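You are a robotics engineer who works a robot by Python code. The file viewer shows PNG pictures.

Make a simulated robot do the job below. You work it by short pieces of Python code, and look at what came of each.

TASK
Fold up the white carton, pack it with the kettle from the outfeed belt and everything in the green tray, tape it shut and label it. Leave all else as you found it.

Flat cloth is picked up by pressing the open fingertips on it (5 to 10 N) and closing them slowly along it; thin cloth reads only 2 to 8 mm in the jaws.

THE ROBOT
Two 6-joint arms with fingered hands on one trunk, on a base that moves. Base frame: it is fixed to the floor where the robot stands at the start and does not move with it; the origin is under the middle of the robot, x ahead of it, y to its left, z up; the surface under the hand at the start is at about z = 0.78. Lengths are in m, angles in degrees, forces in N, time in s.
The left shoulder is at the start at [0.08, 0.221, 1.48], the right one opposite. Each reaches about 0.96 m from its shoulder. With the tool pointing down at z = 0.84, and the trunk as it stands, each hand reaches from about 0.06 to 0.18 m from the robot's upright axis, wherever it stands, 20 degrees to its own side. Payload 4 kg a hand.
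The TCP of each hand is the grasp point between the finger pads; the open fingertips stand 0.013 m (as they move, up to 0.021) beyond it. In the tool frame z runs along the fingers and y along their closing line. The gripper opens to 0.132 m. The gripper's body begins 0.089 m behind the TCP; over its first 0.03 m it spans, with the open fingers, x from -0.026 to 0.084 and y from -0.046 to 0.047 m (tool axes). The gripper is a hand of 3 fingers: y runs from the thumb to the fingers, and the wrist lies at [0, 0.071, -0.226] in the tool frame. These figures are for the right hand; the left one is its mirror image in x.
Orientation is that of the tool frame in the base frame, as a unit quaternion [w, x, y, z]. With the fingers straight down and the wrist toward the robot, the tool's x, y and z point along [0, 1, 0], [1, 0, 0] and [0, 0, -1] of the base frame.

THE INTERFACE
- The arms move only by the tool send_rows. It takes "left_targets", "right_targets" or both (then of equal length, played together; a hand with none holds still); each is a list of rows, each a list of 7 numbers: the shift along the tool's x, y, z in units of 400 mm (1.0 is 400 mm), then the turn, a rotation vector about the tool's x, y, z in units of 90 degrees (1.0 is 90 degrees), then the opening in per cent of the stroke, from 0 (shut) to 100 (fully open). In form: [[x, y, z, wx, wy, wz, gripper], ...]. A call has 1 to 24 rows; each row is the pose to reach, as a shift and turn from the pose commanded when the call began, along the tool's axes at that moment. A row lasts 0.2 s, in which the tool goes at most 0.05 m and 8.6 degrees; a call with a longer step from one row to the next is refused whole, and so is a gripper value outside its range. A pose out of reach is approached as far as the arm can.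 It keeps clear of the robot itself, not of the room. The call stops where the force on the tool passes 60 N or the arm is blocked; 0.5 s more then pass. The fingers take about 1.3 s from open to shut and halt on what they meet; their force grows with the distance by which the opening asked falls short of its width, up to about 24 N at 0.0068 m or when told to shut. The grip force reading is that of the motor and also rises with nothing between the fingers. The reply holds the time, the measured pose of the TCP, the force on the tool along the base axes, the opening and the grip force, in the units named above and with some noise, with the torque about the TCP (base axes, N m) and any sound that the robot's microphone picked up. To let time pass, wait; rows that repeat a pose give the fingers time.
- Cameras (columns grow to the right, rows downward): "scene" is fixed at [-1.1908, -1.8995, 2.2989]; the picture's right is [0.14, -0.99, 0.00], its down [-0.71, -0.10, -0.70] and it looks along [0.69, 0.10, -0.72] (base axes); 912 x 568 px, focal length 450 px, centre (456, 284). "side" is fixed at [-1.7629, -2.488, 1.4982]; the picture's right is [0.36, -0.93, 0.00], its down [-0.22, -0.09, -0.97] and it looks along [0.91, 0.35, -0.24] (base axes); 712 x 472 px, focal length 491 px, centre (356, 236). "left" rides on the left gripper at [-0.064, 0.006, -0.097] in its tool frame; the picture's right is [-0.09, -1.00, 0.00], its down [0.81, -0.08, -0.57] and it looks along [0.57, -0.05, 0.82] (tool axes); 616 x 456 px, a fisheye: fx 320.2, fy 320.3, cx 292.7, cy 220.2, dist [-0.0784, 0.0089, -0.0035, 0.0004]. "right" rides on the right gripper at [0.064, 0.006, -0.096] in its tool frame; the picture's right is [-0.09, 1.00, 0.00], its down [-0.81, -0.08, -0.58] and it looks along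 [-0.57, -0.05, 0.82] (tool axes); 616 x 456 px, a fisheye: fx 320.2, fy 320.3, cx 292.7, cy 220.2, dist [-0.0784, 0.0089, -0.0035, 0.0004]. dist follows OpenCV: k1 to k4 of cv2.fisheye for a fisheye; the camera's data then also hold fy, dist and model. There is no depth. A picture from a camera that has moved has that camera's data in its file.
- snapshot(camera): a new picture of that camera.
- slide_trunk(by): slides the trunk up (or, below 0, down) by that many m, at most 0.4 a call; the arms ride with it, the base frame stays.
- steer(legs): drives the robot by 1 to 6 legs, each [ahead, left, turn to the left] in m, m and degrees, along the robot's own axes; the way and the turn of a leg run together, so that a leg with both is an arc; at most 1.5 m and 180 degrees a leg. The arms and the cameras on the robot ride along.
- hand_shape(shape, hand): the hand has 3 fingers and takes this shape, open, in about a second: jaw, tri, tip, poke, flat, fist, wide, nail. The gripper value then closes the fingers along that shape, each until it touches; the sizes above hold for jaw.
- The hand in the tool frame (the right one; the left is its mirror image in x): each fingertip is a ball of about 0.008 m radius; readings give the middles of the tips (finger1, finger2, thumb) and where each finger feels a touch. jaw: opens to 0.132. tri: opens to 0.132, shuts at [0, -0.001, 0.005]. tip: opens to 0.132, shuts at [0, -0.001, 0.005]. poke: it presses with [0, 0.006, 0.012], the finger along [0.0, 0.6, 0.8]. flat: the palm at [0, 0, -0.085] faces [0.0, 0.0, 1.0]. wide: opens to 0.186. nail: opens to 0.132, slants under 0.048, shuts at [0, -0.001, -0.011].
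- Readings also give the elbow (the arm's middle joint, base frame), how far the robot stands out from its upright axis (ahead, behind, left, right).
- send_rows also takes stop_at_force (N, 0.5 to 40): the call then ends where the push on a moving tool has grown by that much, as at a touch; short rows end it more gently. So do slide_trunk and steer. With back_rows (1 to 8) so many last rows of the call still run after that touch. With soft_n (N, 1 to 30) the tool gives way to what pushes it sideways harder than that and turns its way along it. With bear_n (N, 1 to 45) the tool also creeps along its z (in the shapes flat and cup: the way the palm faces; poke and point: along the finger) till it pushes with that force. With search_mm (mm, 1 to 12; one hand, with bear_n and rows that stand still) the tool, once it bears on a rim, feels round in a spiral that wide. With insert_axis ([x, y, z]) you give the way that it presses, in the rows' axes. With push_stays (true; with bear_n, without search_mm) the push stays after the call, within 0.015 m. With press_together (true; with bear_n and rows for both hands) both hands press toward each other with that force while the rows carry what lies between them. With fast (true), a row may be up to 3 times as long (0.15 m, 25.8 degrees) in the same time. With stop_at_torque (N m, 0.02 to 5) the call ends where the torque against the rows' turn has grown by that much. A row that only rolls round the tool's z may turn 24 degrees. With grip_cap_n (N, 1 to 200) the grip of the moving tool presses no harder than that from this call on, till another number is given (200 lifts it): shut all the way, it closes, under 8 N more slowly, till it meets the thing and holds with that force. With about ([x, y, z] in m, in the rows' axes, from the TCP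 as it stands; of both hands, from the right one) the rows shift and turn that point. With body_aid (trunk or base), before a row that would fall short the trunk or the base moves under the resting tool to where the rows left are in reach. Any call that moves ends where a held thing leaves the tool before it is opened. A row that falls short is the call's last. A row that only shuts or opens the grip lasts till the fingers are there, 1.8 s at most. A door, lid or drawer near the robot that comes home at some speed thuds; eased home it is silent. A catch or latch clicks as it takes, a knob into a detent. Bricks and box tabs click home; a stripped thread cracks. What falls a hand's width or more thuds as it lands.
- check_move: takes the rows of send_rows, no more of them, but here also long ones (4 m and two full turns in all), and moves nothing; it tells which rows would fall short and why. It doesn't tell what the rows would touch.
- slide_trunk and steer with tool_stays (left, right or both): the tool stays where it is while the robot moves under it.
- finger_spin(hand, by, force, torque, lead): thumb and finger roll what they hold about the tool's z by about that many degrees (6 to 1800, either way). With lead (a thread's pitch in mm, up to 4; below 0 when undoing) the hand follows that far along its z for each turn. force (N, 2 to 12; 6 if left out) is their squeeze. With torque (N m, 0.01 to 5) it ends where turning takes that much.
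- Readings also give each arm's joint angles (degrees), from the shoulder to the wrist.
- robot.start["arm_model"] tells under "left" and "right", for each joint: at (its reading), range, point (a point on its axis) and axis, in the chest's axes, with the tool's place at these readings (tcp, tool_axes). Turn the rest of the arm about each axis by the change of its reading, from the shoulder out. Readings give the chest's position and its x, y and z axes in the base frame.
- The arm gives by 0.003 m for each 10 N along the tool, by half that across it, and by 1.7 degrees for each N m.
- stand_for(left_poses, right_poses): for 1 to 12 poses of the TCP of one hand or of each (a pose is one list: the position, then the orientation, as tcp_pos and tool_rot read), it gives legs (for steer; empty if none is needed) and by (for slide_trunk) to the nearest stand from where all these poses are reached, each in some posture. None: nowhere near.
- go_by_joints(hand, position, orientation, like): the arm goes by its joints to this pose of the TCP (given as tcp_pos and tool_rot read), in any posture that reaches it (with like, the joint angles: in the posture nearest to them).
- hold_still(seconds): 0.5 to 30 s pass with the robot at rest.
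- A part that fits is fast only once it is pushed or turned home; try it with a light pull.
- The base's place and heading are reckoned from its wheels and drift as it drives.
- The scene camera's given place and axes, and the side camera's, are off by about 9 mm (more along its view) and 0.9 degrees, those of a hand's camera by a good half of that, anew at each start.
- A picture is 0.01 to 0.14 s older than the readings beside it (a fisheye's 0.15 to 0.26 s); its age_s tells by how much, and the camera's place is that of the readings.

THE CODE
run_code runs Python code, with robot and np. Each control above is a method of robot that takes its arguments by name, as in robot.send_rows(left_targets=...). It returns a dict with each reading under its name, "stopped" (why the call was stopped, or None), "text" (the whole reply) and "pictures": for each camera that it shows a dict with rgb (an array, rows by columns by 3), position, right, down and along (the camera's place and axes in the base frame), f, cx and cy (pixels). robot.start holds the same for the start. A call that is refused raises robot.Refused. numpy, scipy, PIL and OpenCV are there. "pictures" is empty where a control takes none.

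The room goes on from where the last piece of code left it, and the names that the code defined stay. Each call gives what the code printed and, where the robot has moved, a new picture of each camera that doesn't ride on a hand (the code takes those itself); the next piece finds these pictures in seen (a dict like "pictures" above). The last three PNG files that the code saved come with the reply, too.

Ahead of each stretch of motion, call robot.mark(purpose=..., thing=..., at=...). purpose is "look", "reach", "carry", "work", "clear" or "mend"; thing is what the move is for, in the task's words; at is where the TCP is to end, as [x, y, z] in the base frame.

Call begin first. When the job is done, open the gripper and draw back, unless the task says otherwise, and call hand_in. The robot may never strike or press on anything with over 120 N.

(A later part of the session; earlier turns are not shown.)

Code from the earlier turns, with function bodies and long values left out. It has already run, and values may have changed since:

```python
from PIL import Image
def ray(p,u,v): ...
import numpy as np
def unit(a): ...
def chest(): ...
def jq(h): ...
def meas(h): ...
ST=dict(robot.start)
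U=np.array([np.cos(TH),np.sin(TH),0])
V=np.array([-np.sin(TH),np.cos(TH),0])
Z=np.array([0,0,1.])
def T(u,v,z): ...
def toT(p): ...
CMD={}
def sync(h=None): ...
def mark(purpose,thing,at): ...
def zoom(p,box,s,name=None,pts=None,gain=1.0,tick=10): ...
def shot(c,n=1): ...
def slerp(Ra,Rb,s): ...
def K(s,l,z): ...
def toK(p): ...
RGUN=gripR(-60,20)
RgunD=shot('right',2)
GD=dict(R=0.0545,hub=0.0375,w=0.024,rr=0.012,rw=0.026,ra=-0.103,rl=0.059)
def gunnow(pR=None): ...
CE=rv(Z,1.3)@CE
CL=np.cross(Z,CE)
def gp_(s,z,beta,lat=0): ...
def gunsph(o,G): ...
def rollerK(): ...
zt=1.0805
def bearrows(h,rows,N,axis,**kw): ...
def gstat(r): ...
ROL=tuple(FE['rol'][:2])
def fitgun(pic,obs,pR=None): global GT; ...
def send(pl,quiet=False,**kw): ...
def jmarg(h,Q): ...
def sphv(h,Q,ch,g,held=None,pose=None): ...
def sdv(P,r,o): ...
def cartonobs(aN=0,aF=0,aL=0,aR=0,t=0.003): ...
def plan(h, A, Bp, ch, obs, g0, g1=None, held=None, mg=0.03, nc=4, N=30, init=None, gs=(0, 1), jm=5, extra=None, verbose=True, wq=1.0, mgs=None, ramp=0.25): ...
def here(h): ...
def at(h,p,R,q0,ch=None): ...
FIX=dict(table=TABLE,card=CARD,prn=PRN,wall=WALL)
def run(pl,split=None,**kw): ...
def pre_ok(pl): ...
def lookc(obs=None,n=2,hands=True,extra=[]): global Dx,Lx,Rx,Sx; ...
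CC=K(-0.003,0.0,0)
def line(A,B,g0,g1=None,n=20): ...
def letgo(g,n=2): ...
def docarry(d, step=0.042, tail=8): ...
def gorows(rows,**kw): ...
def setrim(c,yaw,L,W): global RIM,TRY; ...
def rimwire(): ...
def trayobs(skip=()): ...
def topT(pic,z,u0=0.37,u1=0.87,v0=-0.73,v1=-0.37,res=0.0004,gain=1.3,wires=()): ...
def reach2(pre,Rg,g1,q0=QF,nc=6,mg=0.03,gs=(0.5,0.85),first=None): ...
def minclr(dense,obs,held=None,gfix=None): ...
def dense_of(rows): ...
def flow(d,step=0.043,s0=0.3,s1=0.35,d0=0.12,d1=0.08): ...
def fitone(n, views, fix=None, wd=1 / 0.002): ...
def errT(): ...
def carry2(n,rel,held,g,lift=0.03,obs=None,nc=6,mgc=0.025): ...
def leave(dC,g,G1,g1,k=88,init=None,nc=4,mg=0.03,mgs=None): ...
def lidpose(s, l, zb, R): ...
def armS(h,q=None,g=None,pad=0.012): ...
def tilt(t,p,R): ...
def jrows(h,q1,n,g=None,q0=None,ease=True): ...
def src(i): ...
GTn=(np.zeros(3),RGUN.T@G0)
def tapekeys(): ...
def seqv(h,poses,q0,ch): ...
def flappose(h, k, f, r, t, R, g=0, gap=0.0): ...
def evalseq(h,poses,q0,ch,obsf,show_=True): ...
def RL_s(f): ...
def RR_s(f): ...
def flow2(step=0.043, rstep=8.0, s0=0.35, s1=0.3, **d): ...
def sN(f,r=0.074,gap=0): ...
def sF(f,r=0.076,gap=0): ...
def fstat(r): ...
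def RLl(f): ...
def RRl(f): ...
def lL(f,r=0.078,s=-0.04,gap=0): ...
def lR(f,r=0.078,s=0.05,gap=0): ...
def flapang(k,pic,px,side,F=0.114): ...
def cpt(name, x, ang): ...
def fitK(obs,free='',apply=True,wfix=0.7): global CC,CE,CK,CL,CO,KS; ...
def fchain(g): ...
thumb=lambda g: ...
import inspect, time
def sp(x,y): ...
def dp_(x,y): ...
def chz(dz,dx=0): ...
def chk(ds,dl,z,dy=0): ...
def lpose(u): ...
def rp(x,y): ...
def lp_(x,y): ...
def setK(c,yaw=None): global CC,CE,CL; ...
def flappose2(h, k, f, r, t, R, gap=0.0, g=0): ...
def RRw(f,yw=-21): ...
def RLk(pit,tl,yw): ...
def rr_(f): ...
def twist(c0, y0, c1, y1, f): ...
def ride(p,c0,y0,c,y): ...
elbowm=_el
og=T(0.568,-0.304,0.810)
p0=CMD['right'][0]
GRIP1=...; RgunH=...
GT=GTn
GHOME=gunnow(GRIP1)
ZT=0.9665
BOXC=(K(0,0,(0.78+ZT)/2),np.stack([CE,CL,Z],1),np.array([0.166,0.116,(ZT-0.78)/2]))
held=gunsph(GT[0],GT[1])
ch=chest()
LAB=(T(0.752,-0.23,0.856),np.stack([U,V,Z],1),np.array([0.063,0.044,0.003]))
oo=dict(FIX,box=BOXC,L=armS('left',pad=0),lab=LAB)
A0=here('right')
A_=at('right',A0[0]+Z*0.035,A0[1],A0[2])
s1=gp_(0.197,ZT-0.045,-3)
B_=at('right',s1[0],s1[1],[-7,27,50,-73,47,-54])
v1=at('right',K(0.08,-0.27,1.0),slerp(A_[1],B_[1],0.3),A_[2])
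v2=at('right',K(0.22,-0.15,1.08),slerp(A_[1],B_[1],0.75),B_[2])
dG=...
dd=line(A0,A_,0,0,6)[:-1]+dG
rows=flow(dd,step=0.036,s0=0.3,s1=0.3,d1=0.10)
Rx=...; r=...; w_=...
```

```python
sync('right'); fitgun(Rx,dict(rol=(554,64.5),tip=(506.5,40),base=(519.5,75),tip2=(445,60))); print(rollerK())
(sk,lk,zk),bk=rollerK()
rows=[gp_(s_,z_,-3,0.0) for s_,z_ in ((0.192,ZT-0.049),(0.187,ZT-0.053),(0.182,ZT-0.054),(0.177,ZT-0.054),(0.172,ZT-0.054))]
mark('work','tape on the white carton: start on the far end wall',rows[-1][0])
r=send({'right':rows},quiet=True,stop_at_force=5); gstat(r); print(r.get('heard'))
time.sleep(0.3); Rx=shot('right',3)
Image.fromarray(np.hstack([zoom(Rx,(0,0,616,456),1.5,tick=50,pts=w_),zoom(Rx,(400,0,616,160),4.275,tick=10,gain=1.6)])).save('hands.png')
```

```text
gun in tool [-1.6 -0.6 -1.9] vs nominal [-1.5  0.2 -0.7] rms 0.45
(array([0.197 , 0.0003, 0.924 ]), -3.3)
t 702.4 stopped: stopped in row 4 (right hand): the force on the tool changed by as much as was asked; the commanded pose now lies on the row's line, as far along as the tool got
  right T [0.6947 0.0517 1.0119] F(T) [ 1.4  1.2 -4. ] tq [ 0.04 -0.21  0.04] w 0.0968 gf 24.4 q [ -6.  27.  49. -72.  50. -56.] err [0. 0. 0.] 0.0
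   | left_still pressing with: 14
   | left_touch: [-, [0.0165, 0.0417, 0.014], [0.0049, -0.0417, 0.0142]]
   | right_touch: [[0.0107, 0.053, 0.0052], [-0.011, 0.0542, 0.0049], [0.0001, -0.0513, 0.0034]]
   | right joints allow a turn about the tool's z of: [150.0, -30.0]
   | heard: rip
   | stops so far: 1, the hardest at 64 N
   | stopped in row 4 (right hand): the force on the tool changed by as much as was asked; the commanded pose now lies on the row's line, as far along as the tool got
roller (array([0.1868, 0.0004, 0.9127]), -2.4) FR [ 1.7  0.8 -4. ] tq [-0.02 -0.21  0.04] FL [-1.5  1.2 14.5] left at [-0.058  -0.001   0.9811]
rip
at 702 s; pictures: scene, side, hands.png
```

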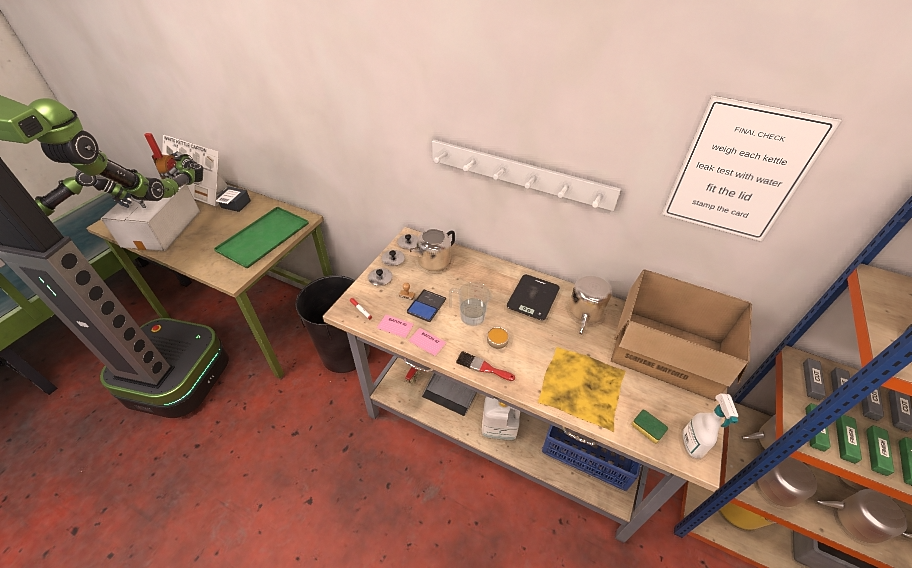

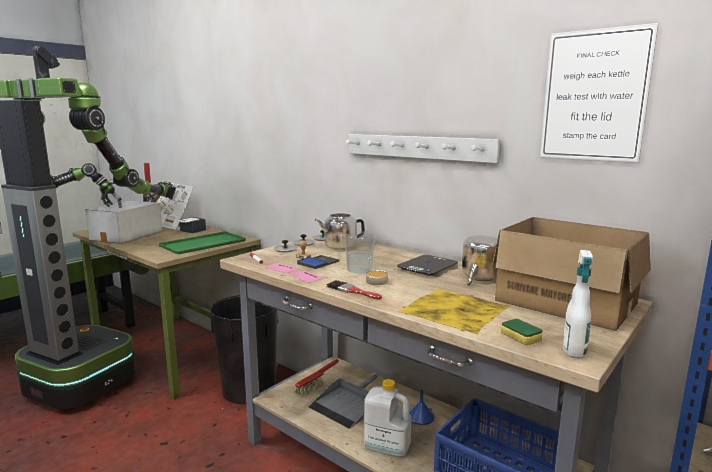

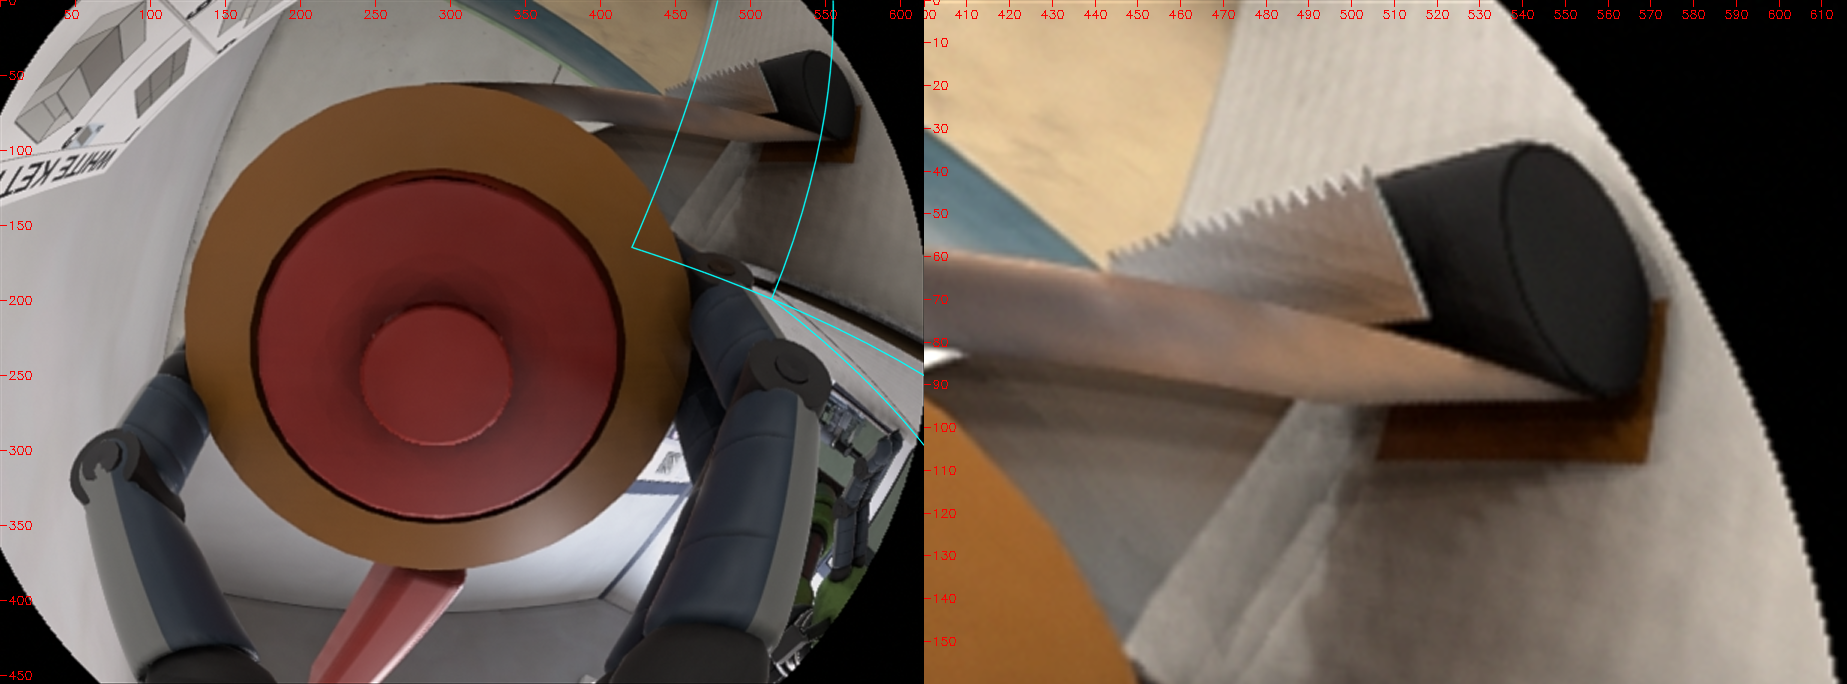

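```python
CC=CC+CE*0.007; BOXC=(K(0,0,(0.78+ZT)/2),np.stack([CE,CL,Z],1),np.array([0.166,0.116,(ZT-0.78)/2]))
sync('right'); fitgun(Rx,dict(rol=(552.5,63.5),tip=(505,39.5),base=(518,74.5),tip2=(443.5,60)))
(sk,lk,zk),bk=rollerK(); print(sk,lk,zk,bk)
dz_=np.cumsum([0.003,0.006,0.008,0.008,0.008,0.008,0.007,0.003]); dz_*= (ZT-0.004-zk)/dz_[-1]
rows=[gp_(sk-0.001,zk,bk,lk)]*3+[gp_(sk-0.001,z,bk,lk) for z in zk+dz_]
mark('work','tape on the white carton: far leg',rows[-1][0])
r=bearrows('right',rows,5,-CE); gstat(r); print(r.get('heard'))
time.sleep(0.3); Rx=shot('right',3)
w_=[np.array([K(-0.166,0,ZT),K(0.166,0,ZT),K(0.166,0,0.78)]),np.array([K(0.166,0.116,ZT),K(0.166,-0.116,ZT),K(0.166,-0.116,0.78),K(0.166,0.116,0.78),K(0.166,0.116,ZT)]),np.array([K(0.166,-0.116,ZT),K(-0.166,-0.116,ZT)])]
Image.fromarray(np.hstack([zoom(Rx,(0,0,616,456),1.5,tick=50,pts=w_),zoom(Rx,(400,0,616,160),4.275,tick=10,gain=1.6)])).save('hands.png')
```

```text
gun in tool [-0.7 -1.8 -2.2] vs nominal [-1.5  0.  -0.6] rms 0.5
0.1814 0.0002 0.9125 -2.3
Traceback (most recent call last):
  File "code344", line 7, in <module>
    r=bearrows('right',rows,5,-CE); gstat(r); print(r.get('heard'))
  File "code110", line 4, in bearrows
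    ax=CMD[h][1].T@unit(axis); r=play({h:rows},quiet=True,bear_n=N,insert_axis=[float(x) for x in ax],**kw)
                                 ~~~~^^^^^^^^^^^^^^^^^^^^^^^^^^^^^^^^^^^^^^^^^^^^^^^^^^^^^^^^^^^^^^^^^^^^^^
TypeError: chk() missing 1 required positional argument: 'z'
at 702 s; pictures: none, as the robot has not moved
```

```python
def bearrows(h,rows,N,axis,**kw):
    assert len(rows)<=24
    return send({h:rows},quiet=True,bear_n=N,insert_axis=[float(x) for x in CMD[h][1].T@unit(axis)],**kw)
print(rollerK(), toK(CMD['right'][0]).round(4), toK(meas('right')[0]).round(4), ST['t'])
r=bearrows('right',rows,5,-CE); gstat(r); print(r.get('heard'))
time.sleep(0.3); Rx=shot('right',3)
w_=[np.array([K(-0.166,0,ZT),K(0.166,0,ZT),K(0.166,0,0.78)]),np.array([K(0.166,0.116,ZT),K(0.166,-0.116,ZT),K(0.166,-0.116,0.78),K(0.166,0.116,0.78),K(0.166,0.116,ZT)]),np.array([K(0.166,-0.116,ZT),K(-0.166,-0.116,ZT)])]
Image.fromarray(np.hstack([zoom(Rx,(0,0,616,456),1.5,tick=50,pts=w_),zoom(Rx,(400,0,616,160),4.275,tick=10,gain=1.6)])).save('hands.png')
```

```text
(array([0.1814, 0.0002, 0.9125]), -2.3) [0.2434 0.0017 1.0119] [0.2434 0.0017 1.0119] 702.4
roller (array([0.1815, 0.0002, 0.9609]), -1.8) FR [ 4.1 -0.7 -4.3] tq [ 0.02 -0.47  0.09] FL [-2.7  0.9 14.6] left at [-0.065  -0.001   0.9811]
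rip
at 705 s; pictures: scene, side, hands.png
```

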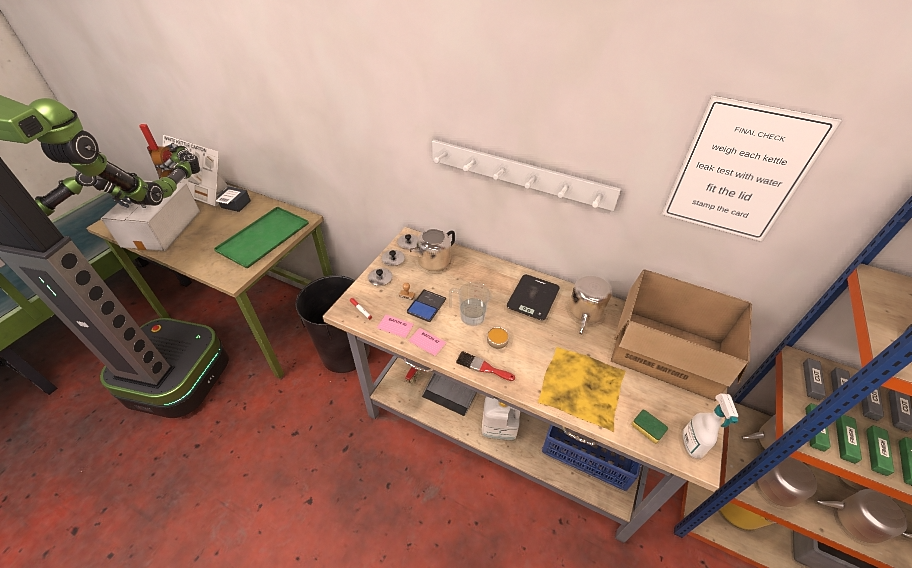

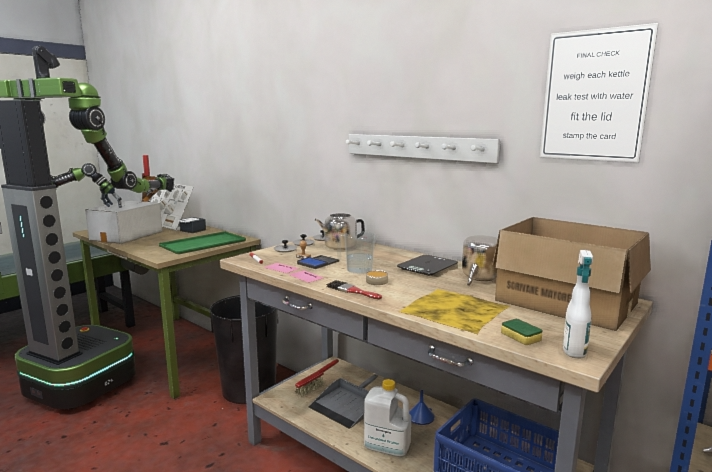

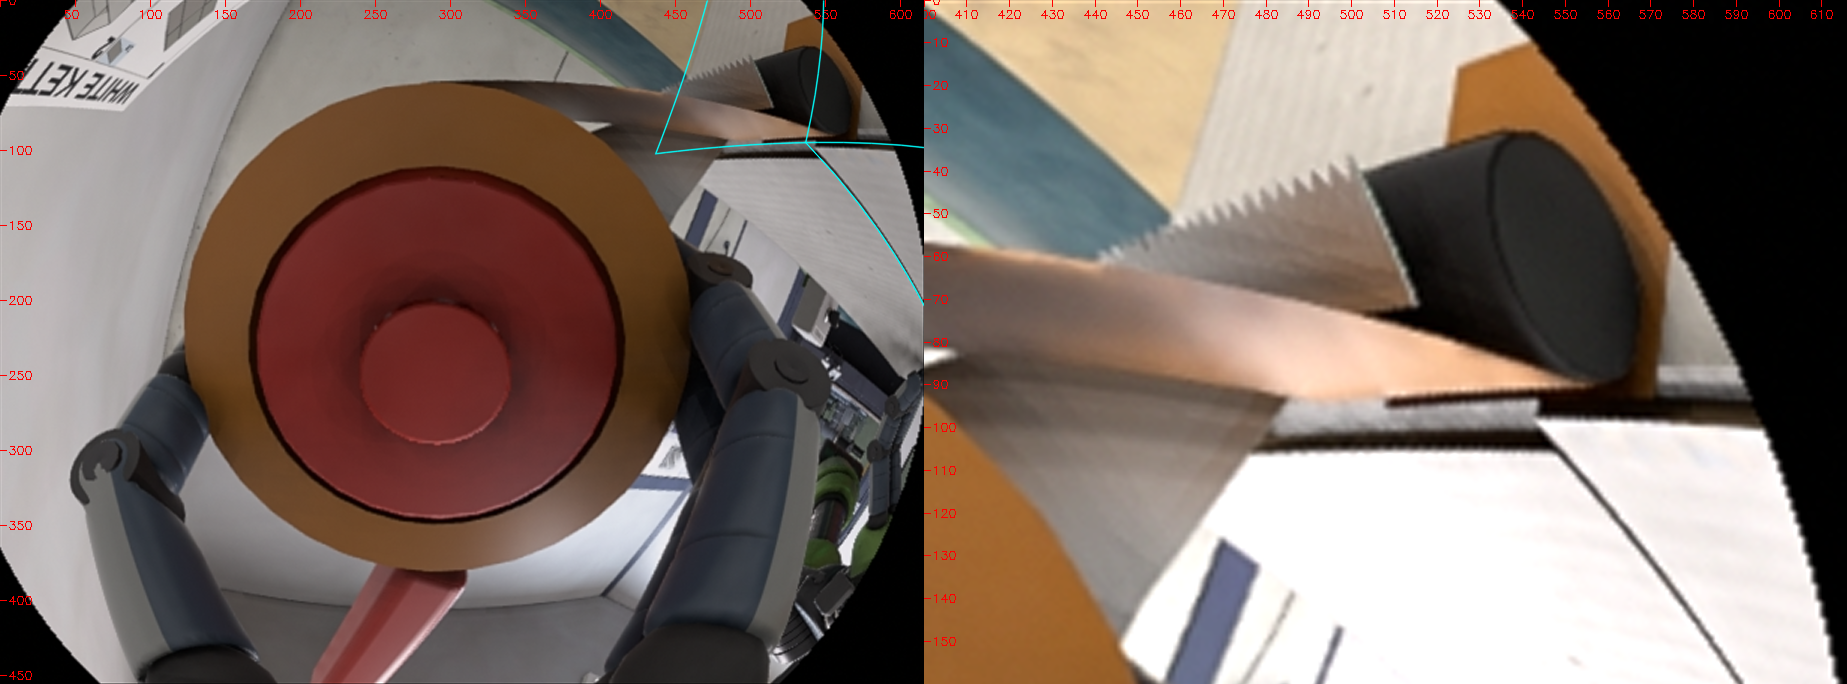

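```python
print(GD)
rows=[gp_(s_+0.0045,ZT+0.002+z_,b_,0.0) for s_,z_,b_ in ((0.1765,-0.0025,-2),(0.175,0.003,-1),(0.1715,0.007,0),(0.166,0.009,1),(0.159,0.0092,2),(0.151,0.009,3),(0.145,0.009,3))]
mark('work','tape on the white carton: over the far edge',rows[-1][0])
r=send({'right':rows},quiet=True); gstat(r); print(r.get('heard'))
time.sleep(0.3); Rx=shot('right',3)
Image.fromarray(np.hstack([zoom(Rx,(0,0,616,456),1.5,tick=50,pts=w_),zoom(Rx,(400,0,616,160),4.275,tick=10,gain=1.2)])).save('hands.png')
```

```text
{'R': 0.0545, 'hub': np.float64(0.03551457705633452), 'w': 0.024, 'rr': 0.012, 'rw': 0.026, 'ra': np.float64(-0.1039831136528608), 'rl': np.float64(0.05879123325840422), 'ba': np.float64(-0.09421703145447853), 'bl': np.float64(0.03346943451883607)}
roller (array([0.1468, 0.0007, 0.9804]), 1.9) FR [-0.2 -0.8 -4.7] tq [-0.01 -0.04 -0.01] FL [-2.3  1.4 15. ] left at [-0.065  -0.001   0.9811]
None
at 707 s; pictures: scene, side, hands.png
```

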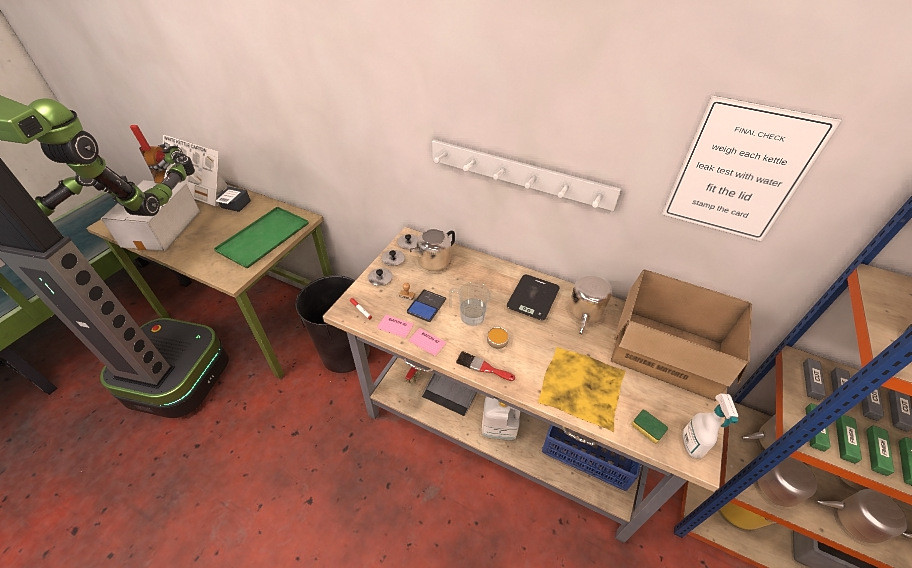

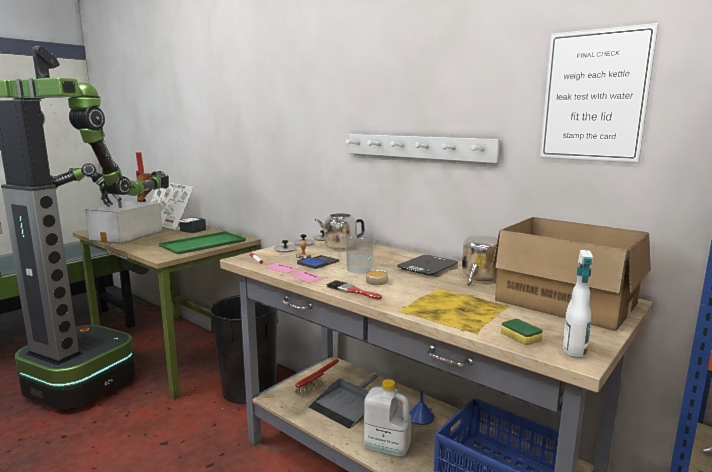

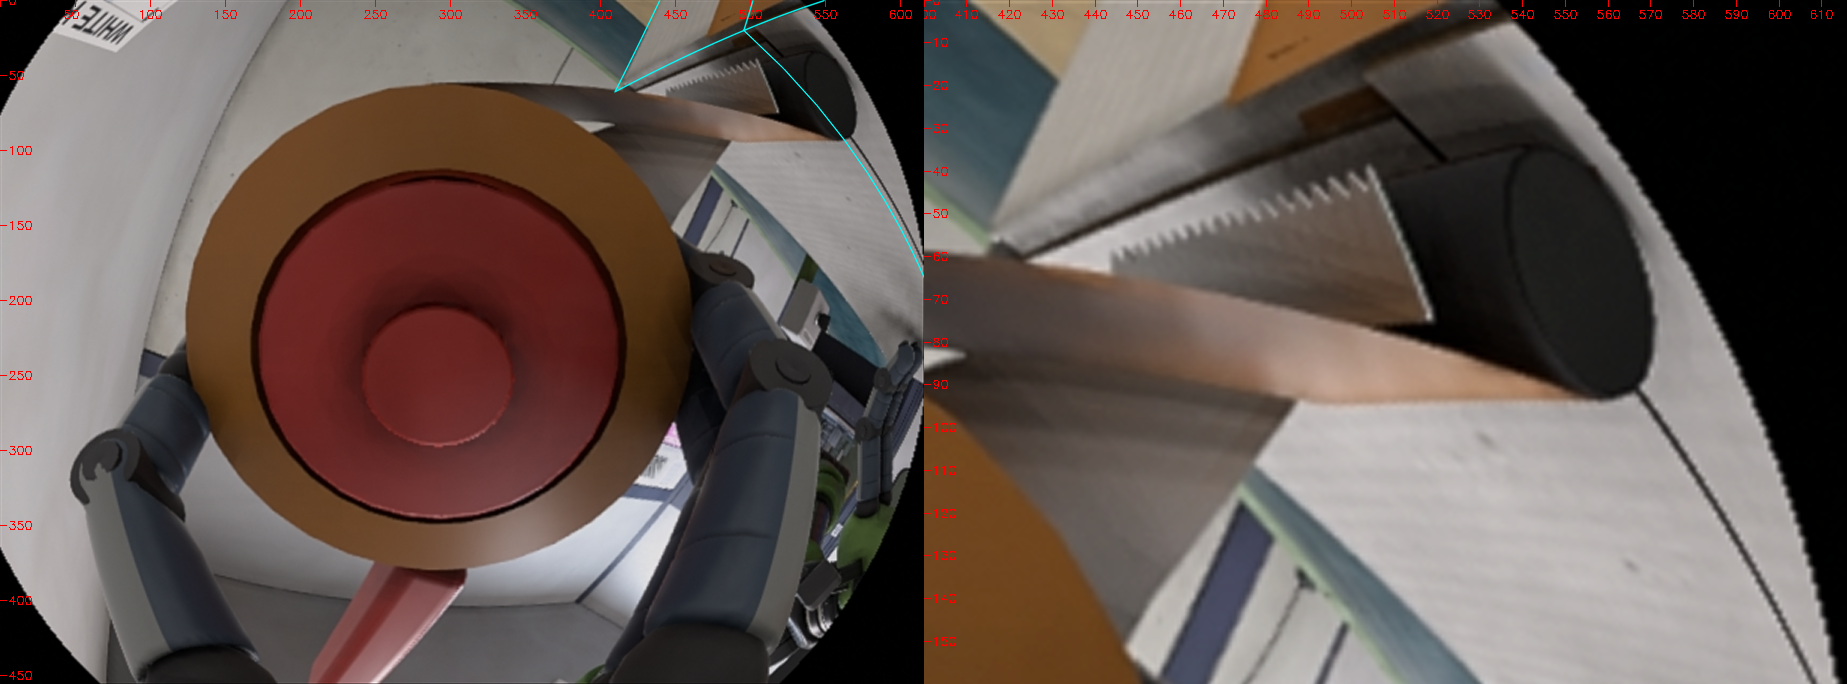

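```python
sync('right'); fitgun(Rx,dict(rol=(553.5,64),tip=(506.5,39.5),base=(519,75),tip2=(444,60))); print(rollerK())
def onl(pic,px,l):
    c=np.array(pic['position']); d=ray(pic,*px); return toK(c+d*((K(0,l,0)-c)@CL)/(d@CL))
for nm,px in (('R corner',(503,17)),('L corner',(510,26.5)),('seam',(568,92)),('seam2',(608,158))):
    print(nm,[onl(Rx,px,l).round(4).tolist() for l in (-0.003,0,0.003)])
print('tape edge',[onl(Rx,(472,24),l).round(4).tolist() for l in (0.021,0.024,0.027)], 'patch',[onl(Rx,p,0.024).round(4).tolist() for p in ((488,26),(491,32))])
Rz=shot('right',6); zoom(Rz,(440,0,580,70),12,'b.png',gain=2.0)
```

```text
gun in tool [-1.4 -1.8 -1.5] vs nominal [-1.9  0.6 -0.5] rms 0.57
(array([0.1467, 0.001 , 0.9807]), 2.0)
R corner [[0.1643, -0.003, 0.9636], [0.1628, 0.0, 0.9609], [0.1613, 0.003, 0.9581]]
L corner [[0.1595, -0.003, 0.9653], [0.1579, 0.0, 0.9626], [0.1562, 0.003, 0.9599]]
seam [[0.1126, -0.003, 0.9646], [0.1096, -0.0, 0.962], [0.1065, 0.003, 0.9593]]
seam2 [[0.0531, -0.003, 0.9643], [0.0484, -0.0, 0.9616], [0.0437, 0.003, 0.9589]]
tape edge [[0.1678, 0.021, 0.9639], [0.1666, 0.024, 0.9617], [0.1655, 0.027, 0.9595]] patch [[0.1578, 0.024, 0.9545], [0.155, 0.024, 0.9566]]
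at 707 s; pictures: b.png
```

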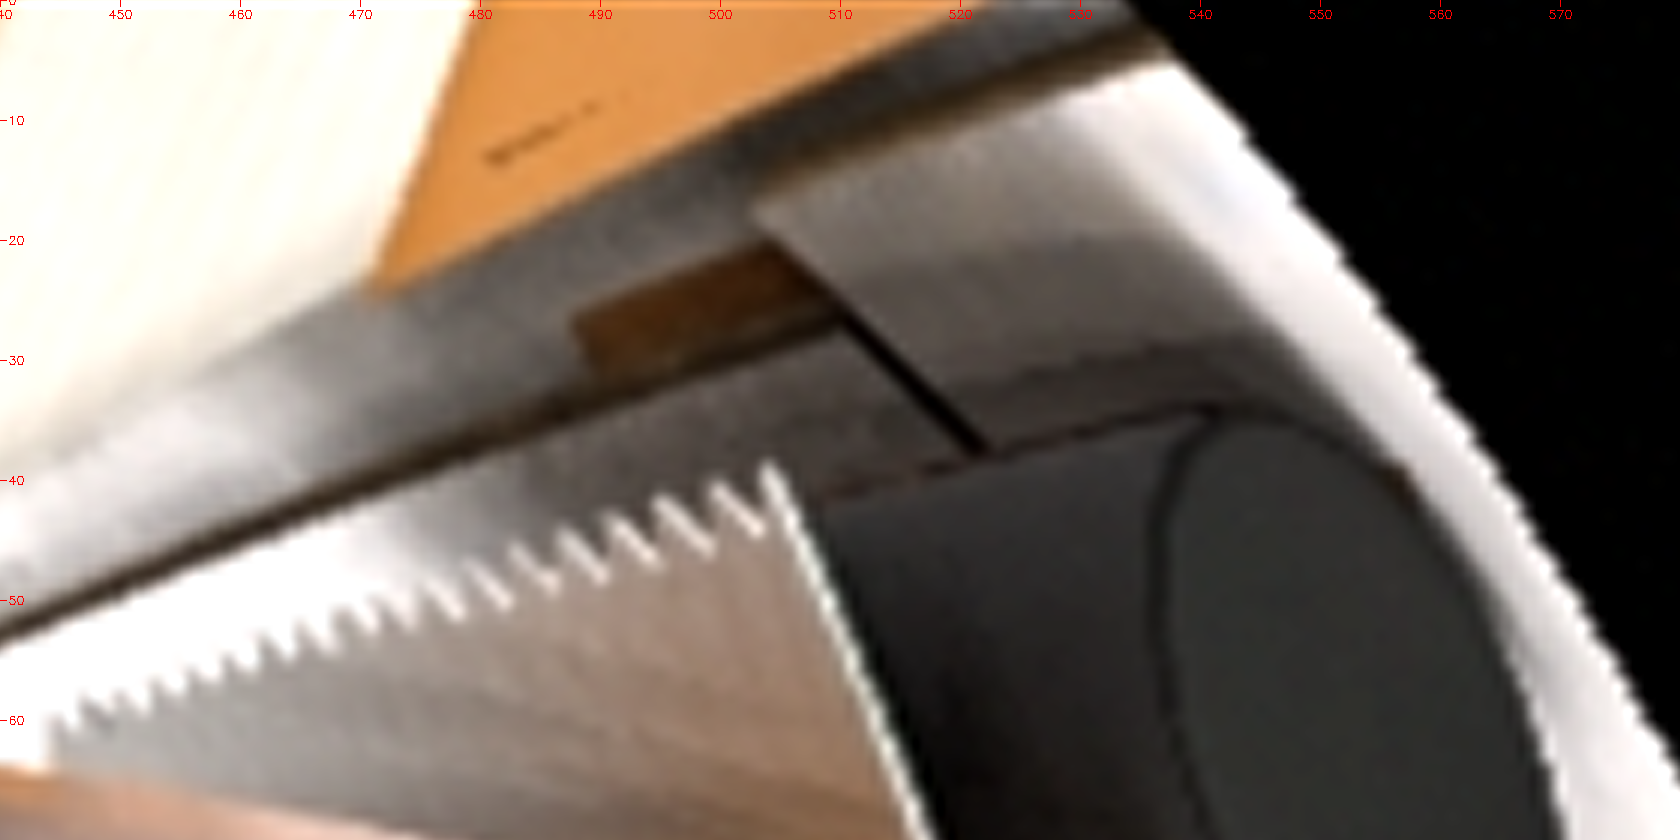

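```python
ZT=0.9645; BOXC=(K(0,0,(0.78+ZT)/2),np.stack([CE,CL,Z],1),np.array([0.166,0.116,(ZT-0.78)/2])); LAT=-0.002
rows=[gp_(s_,z_,2,LAT) for s_,z_ in ((0.153,0.9795),(0.161,0.978),(0.165,0.9755),(0.165,0.974))]
mark('mend','tape on the white carton: set the roller down at the far edge',rows[-1][0])
r=send({'right':rows},quiet=True); gstat(r); print(r.get('heard'))
ss=[0.165]*3+[0.163,0.159,0.154,0.148,0.141,0.133,0.125]
rows=[gp_(s_,0.974,np.interp(s_,(0.03,0.165),(10,2)),LAT) for s_ in ss]
mark('work','tape on the white carton: along the seam',rows[-1][0])
r=bearrows('right',rows,6,-Z); gstat(r); print(r.get('heard'))
time.sleep(0.3); Rx=shot('right',3)
Image.fromarray(np.hstack([zoom(Rx,(0,0,616,456),1.5,tick=50,pts=w_),zoom(Rx,(400,0,616,160),4.275,tick=10,gain=1.4)])).save('hands.png')
lookc(None,hands=False)
```

```text
roller (array([ 0.1643, -0.0026,  0.9782]), 1.3) FR [0.2 1.2 6.4] tq [ 0.07  0.61 -0.03] FL [-1.5  0.4 13.3] left at [-0.065  -0.001   0.9811]
rip
roller (array([ 0.123 , -0.0027,  0.9787]), 3.9) FR [ 0.9 -0.3  3.4] tq [ 0.08  0.27 -0.02] FL [-1.5  0.9 14.3] left at [-0.065  -0.001   0.9811]
rip
at 711 s; pictures: scene, side, hands.png, a.png
```

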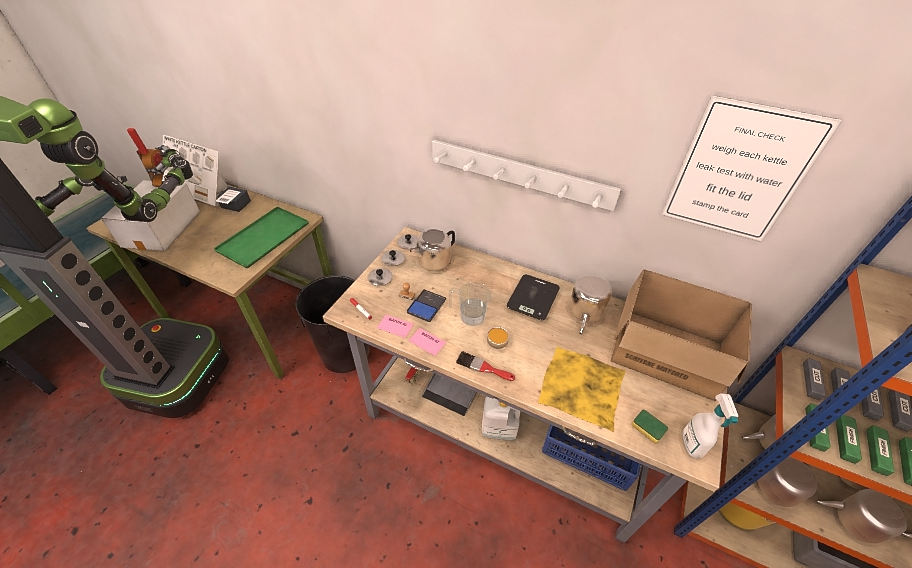

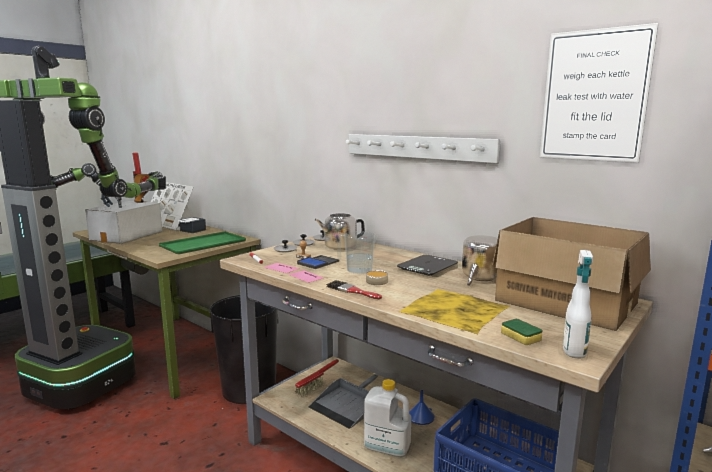

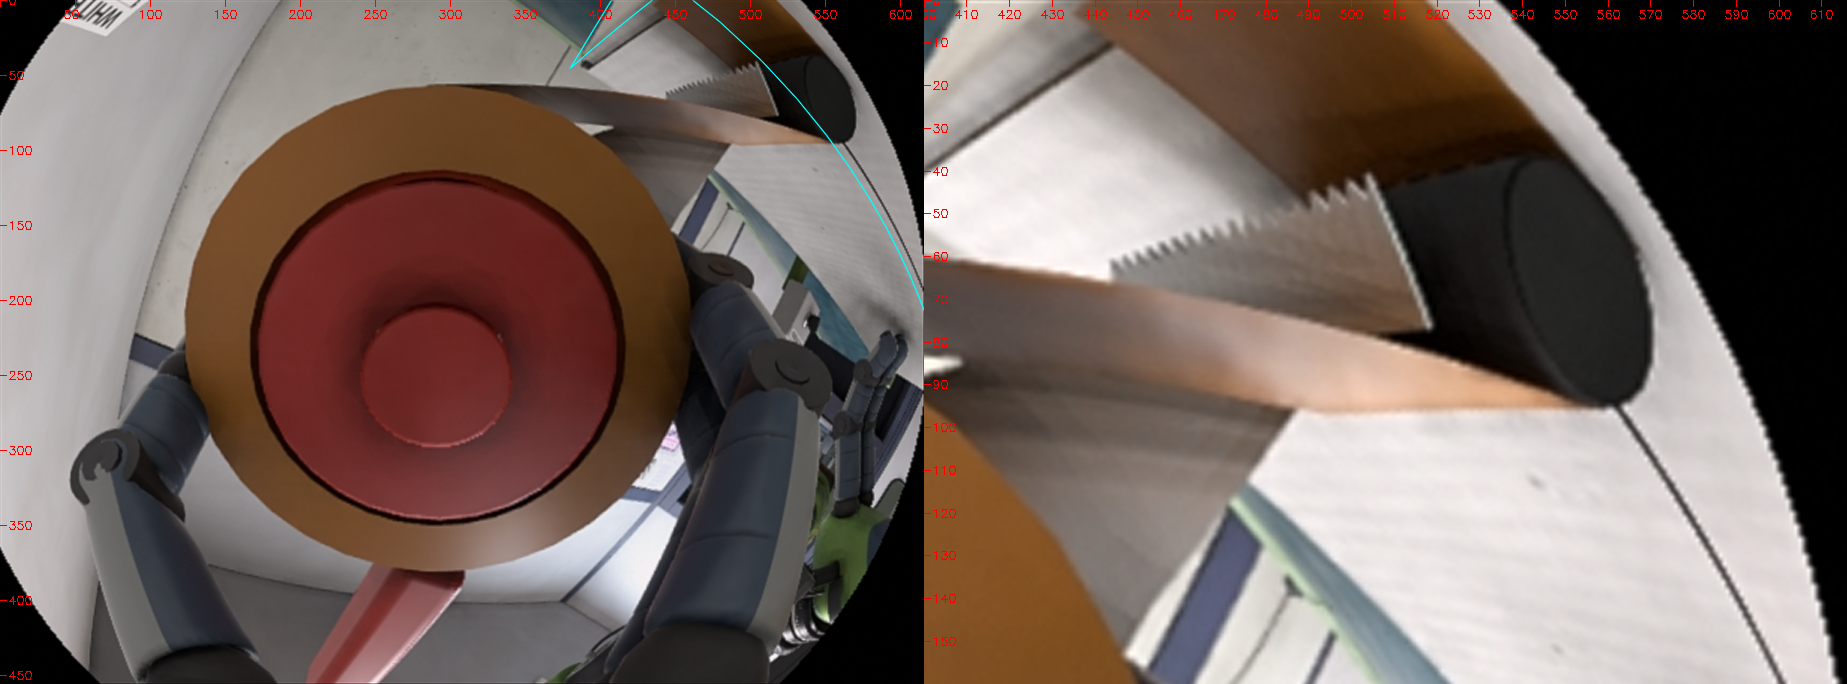

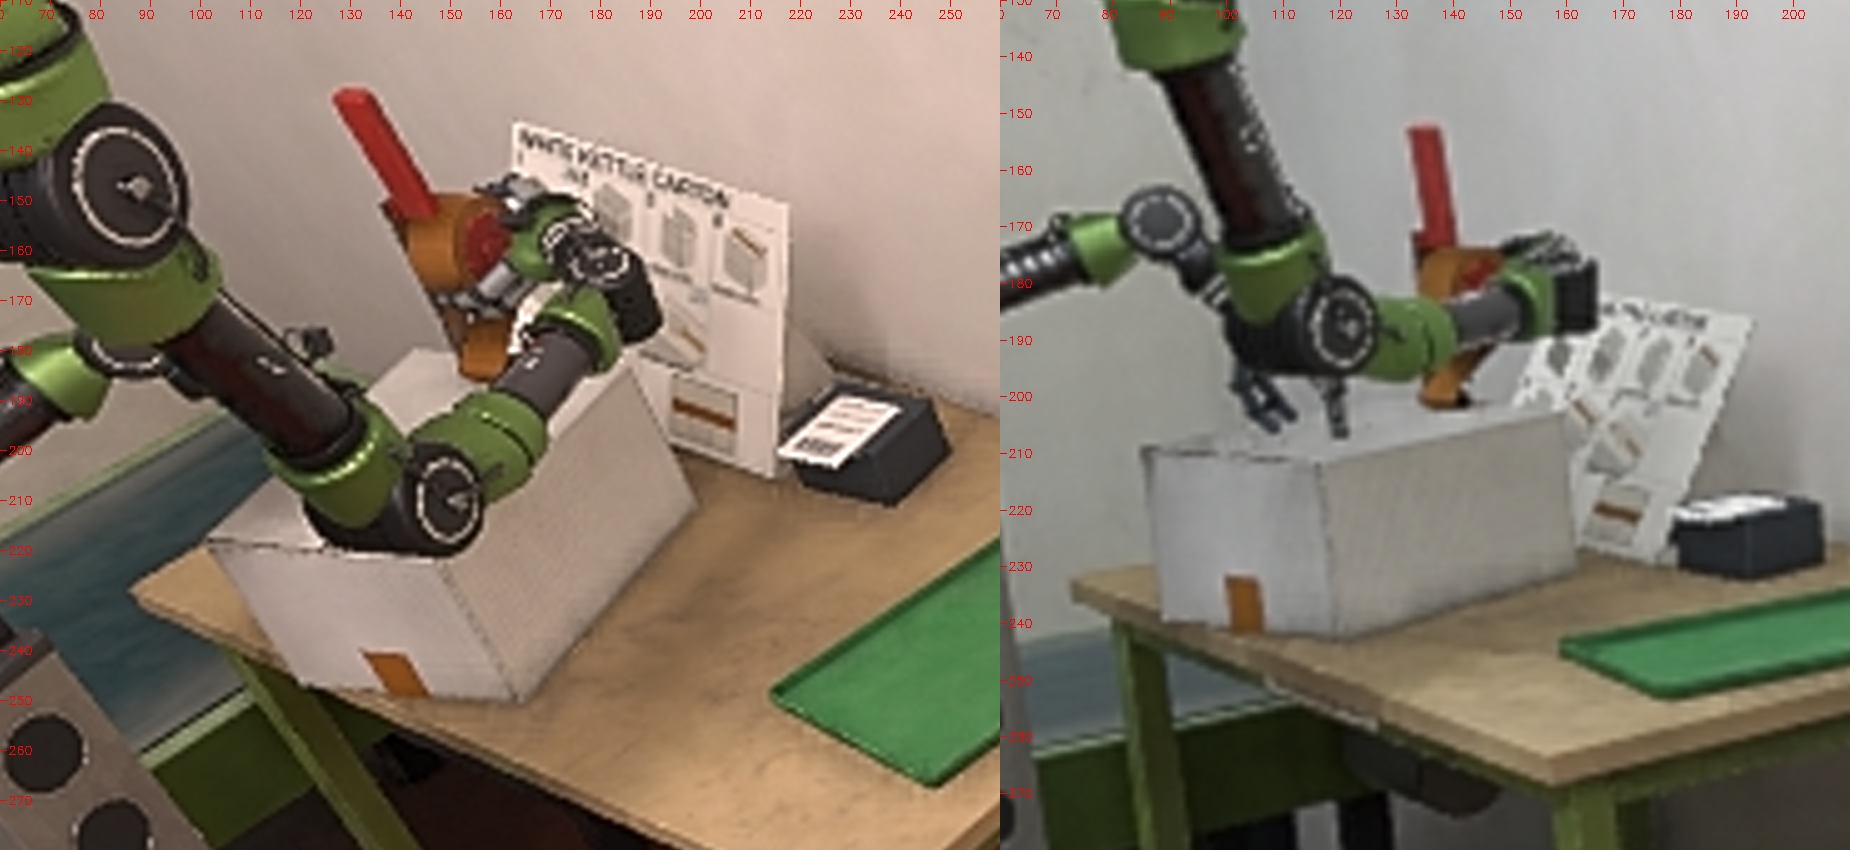

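```python
def betaof(s): return float(np.interp(s,(-0.150,-0.09,-0.03,0.03,0.123),(58,42,24,12,4)))
def gchk(rows,obs,q0=None):
    Q,E=seqv('right',rows,jq('right') if q0 is None else q0,chest()); P=np.array([x[0] for x in rows]); Rr=np.array([x[1] for x in rows])
    S_,r_,(_,_,pts)=sphv('right',Q,chest(),83,gunsph(GT[0],GT[1]),(P,Rr))
    print('e',E.max().round(3),'jm',jmarg('right',Q).min(0).round(),'el',elbowm('right',pts,chest()).min().round(3),{k:sdv(S_[:,:-3] if k=='box' else S_,r_[:-3] if k=='box' else r_,v).min(1).round(3)[::max(1,len(rows)//6)].tolist()+[round(float(sdv(S_[-1:,:-3],r_[:-3],v).min()),3)] for k,v in obs.items()})
sync('right'); (sk,lk,zk),bk=rollerK()
ss=sk-np.cumsum([0.004,0.008]+[0.0095]*9+[0.006,0.002]); print(ss[-1])
rows=[gp_(s_,zk,betaof(s_)+(bk-4)*max(0,1-i/5),LAT) for i,s_ in enumerate(ss)]
gchk(rows,dict(L=armS('left',pad=0),box=BOXC))
mark('work','tape on the white carton: along the seam',rows[-1][0])
r=bearrows('right',rows,6,-Z); gstat(r); print(r.get('heard'))
time.sleep(0.3); Rx=shot('right',3); Lx=shot('left',3)
Image.fromarray(np.hstack([zoom(Lx,(0,0,616,456),1.5,tick=50,pts=w_),zoom(Rx,(400,0,616,160),4.275,tick=10,gain=1.4)])).save('hands.png')
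lookc(None,hands=False)
```

```text
0.0175
e 0.0 jm [100.  59.  41.  83.  66. 119.] el 0.046 {'L': [0.116, 0.112, 0.092, 0.073, 0.055, 0.036, 0.025, 0.025], 'box': [0.064, 0.065, 0.065, 0.065, 0.065, 0.065, 0.065, 0.065]}
roller (array([ 0.0197, -0.0031,  0.9788]), 14.7) FR [ 1.6 -0.5  9.9] tq [ 0.06  0.2  -0.01] FL [ 0.2  0.3 13.8] left at [-0.0651 -0.001   0.9811]
rip, rip
at 714 s; pictures: scene, side, hands.png, a.png
```

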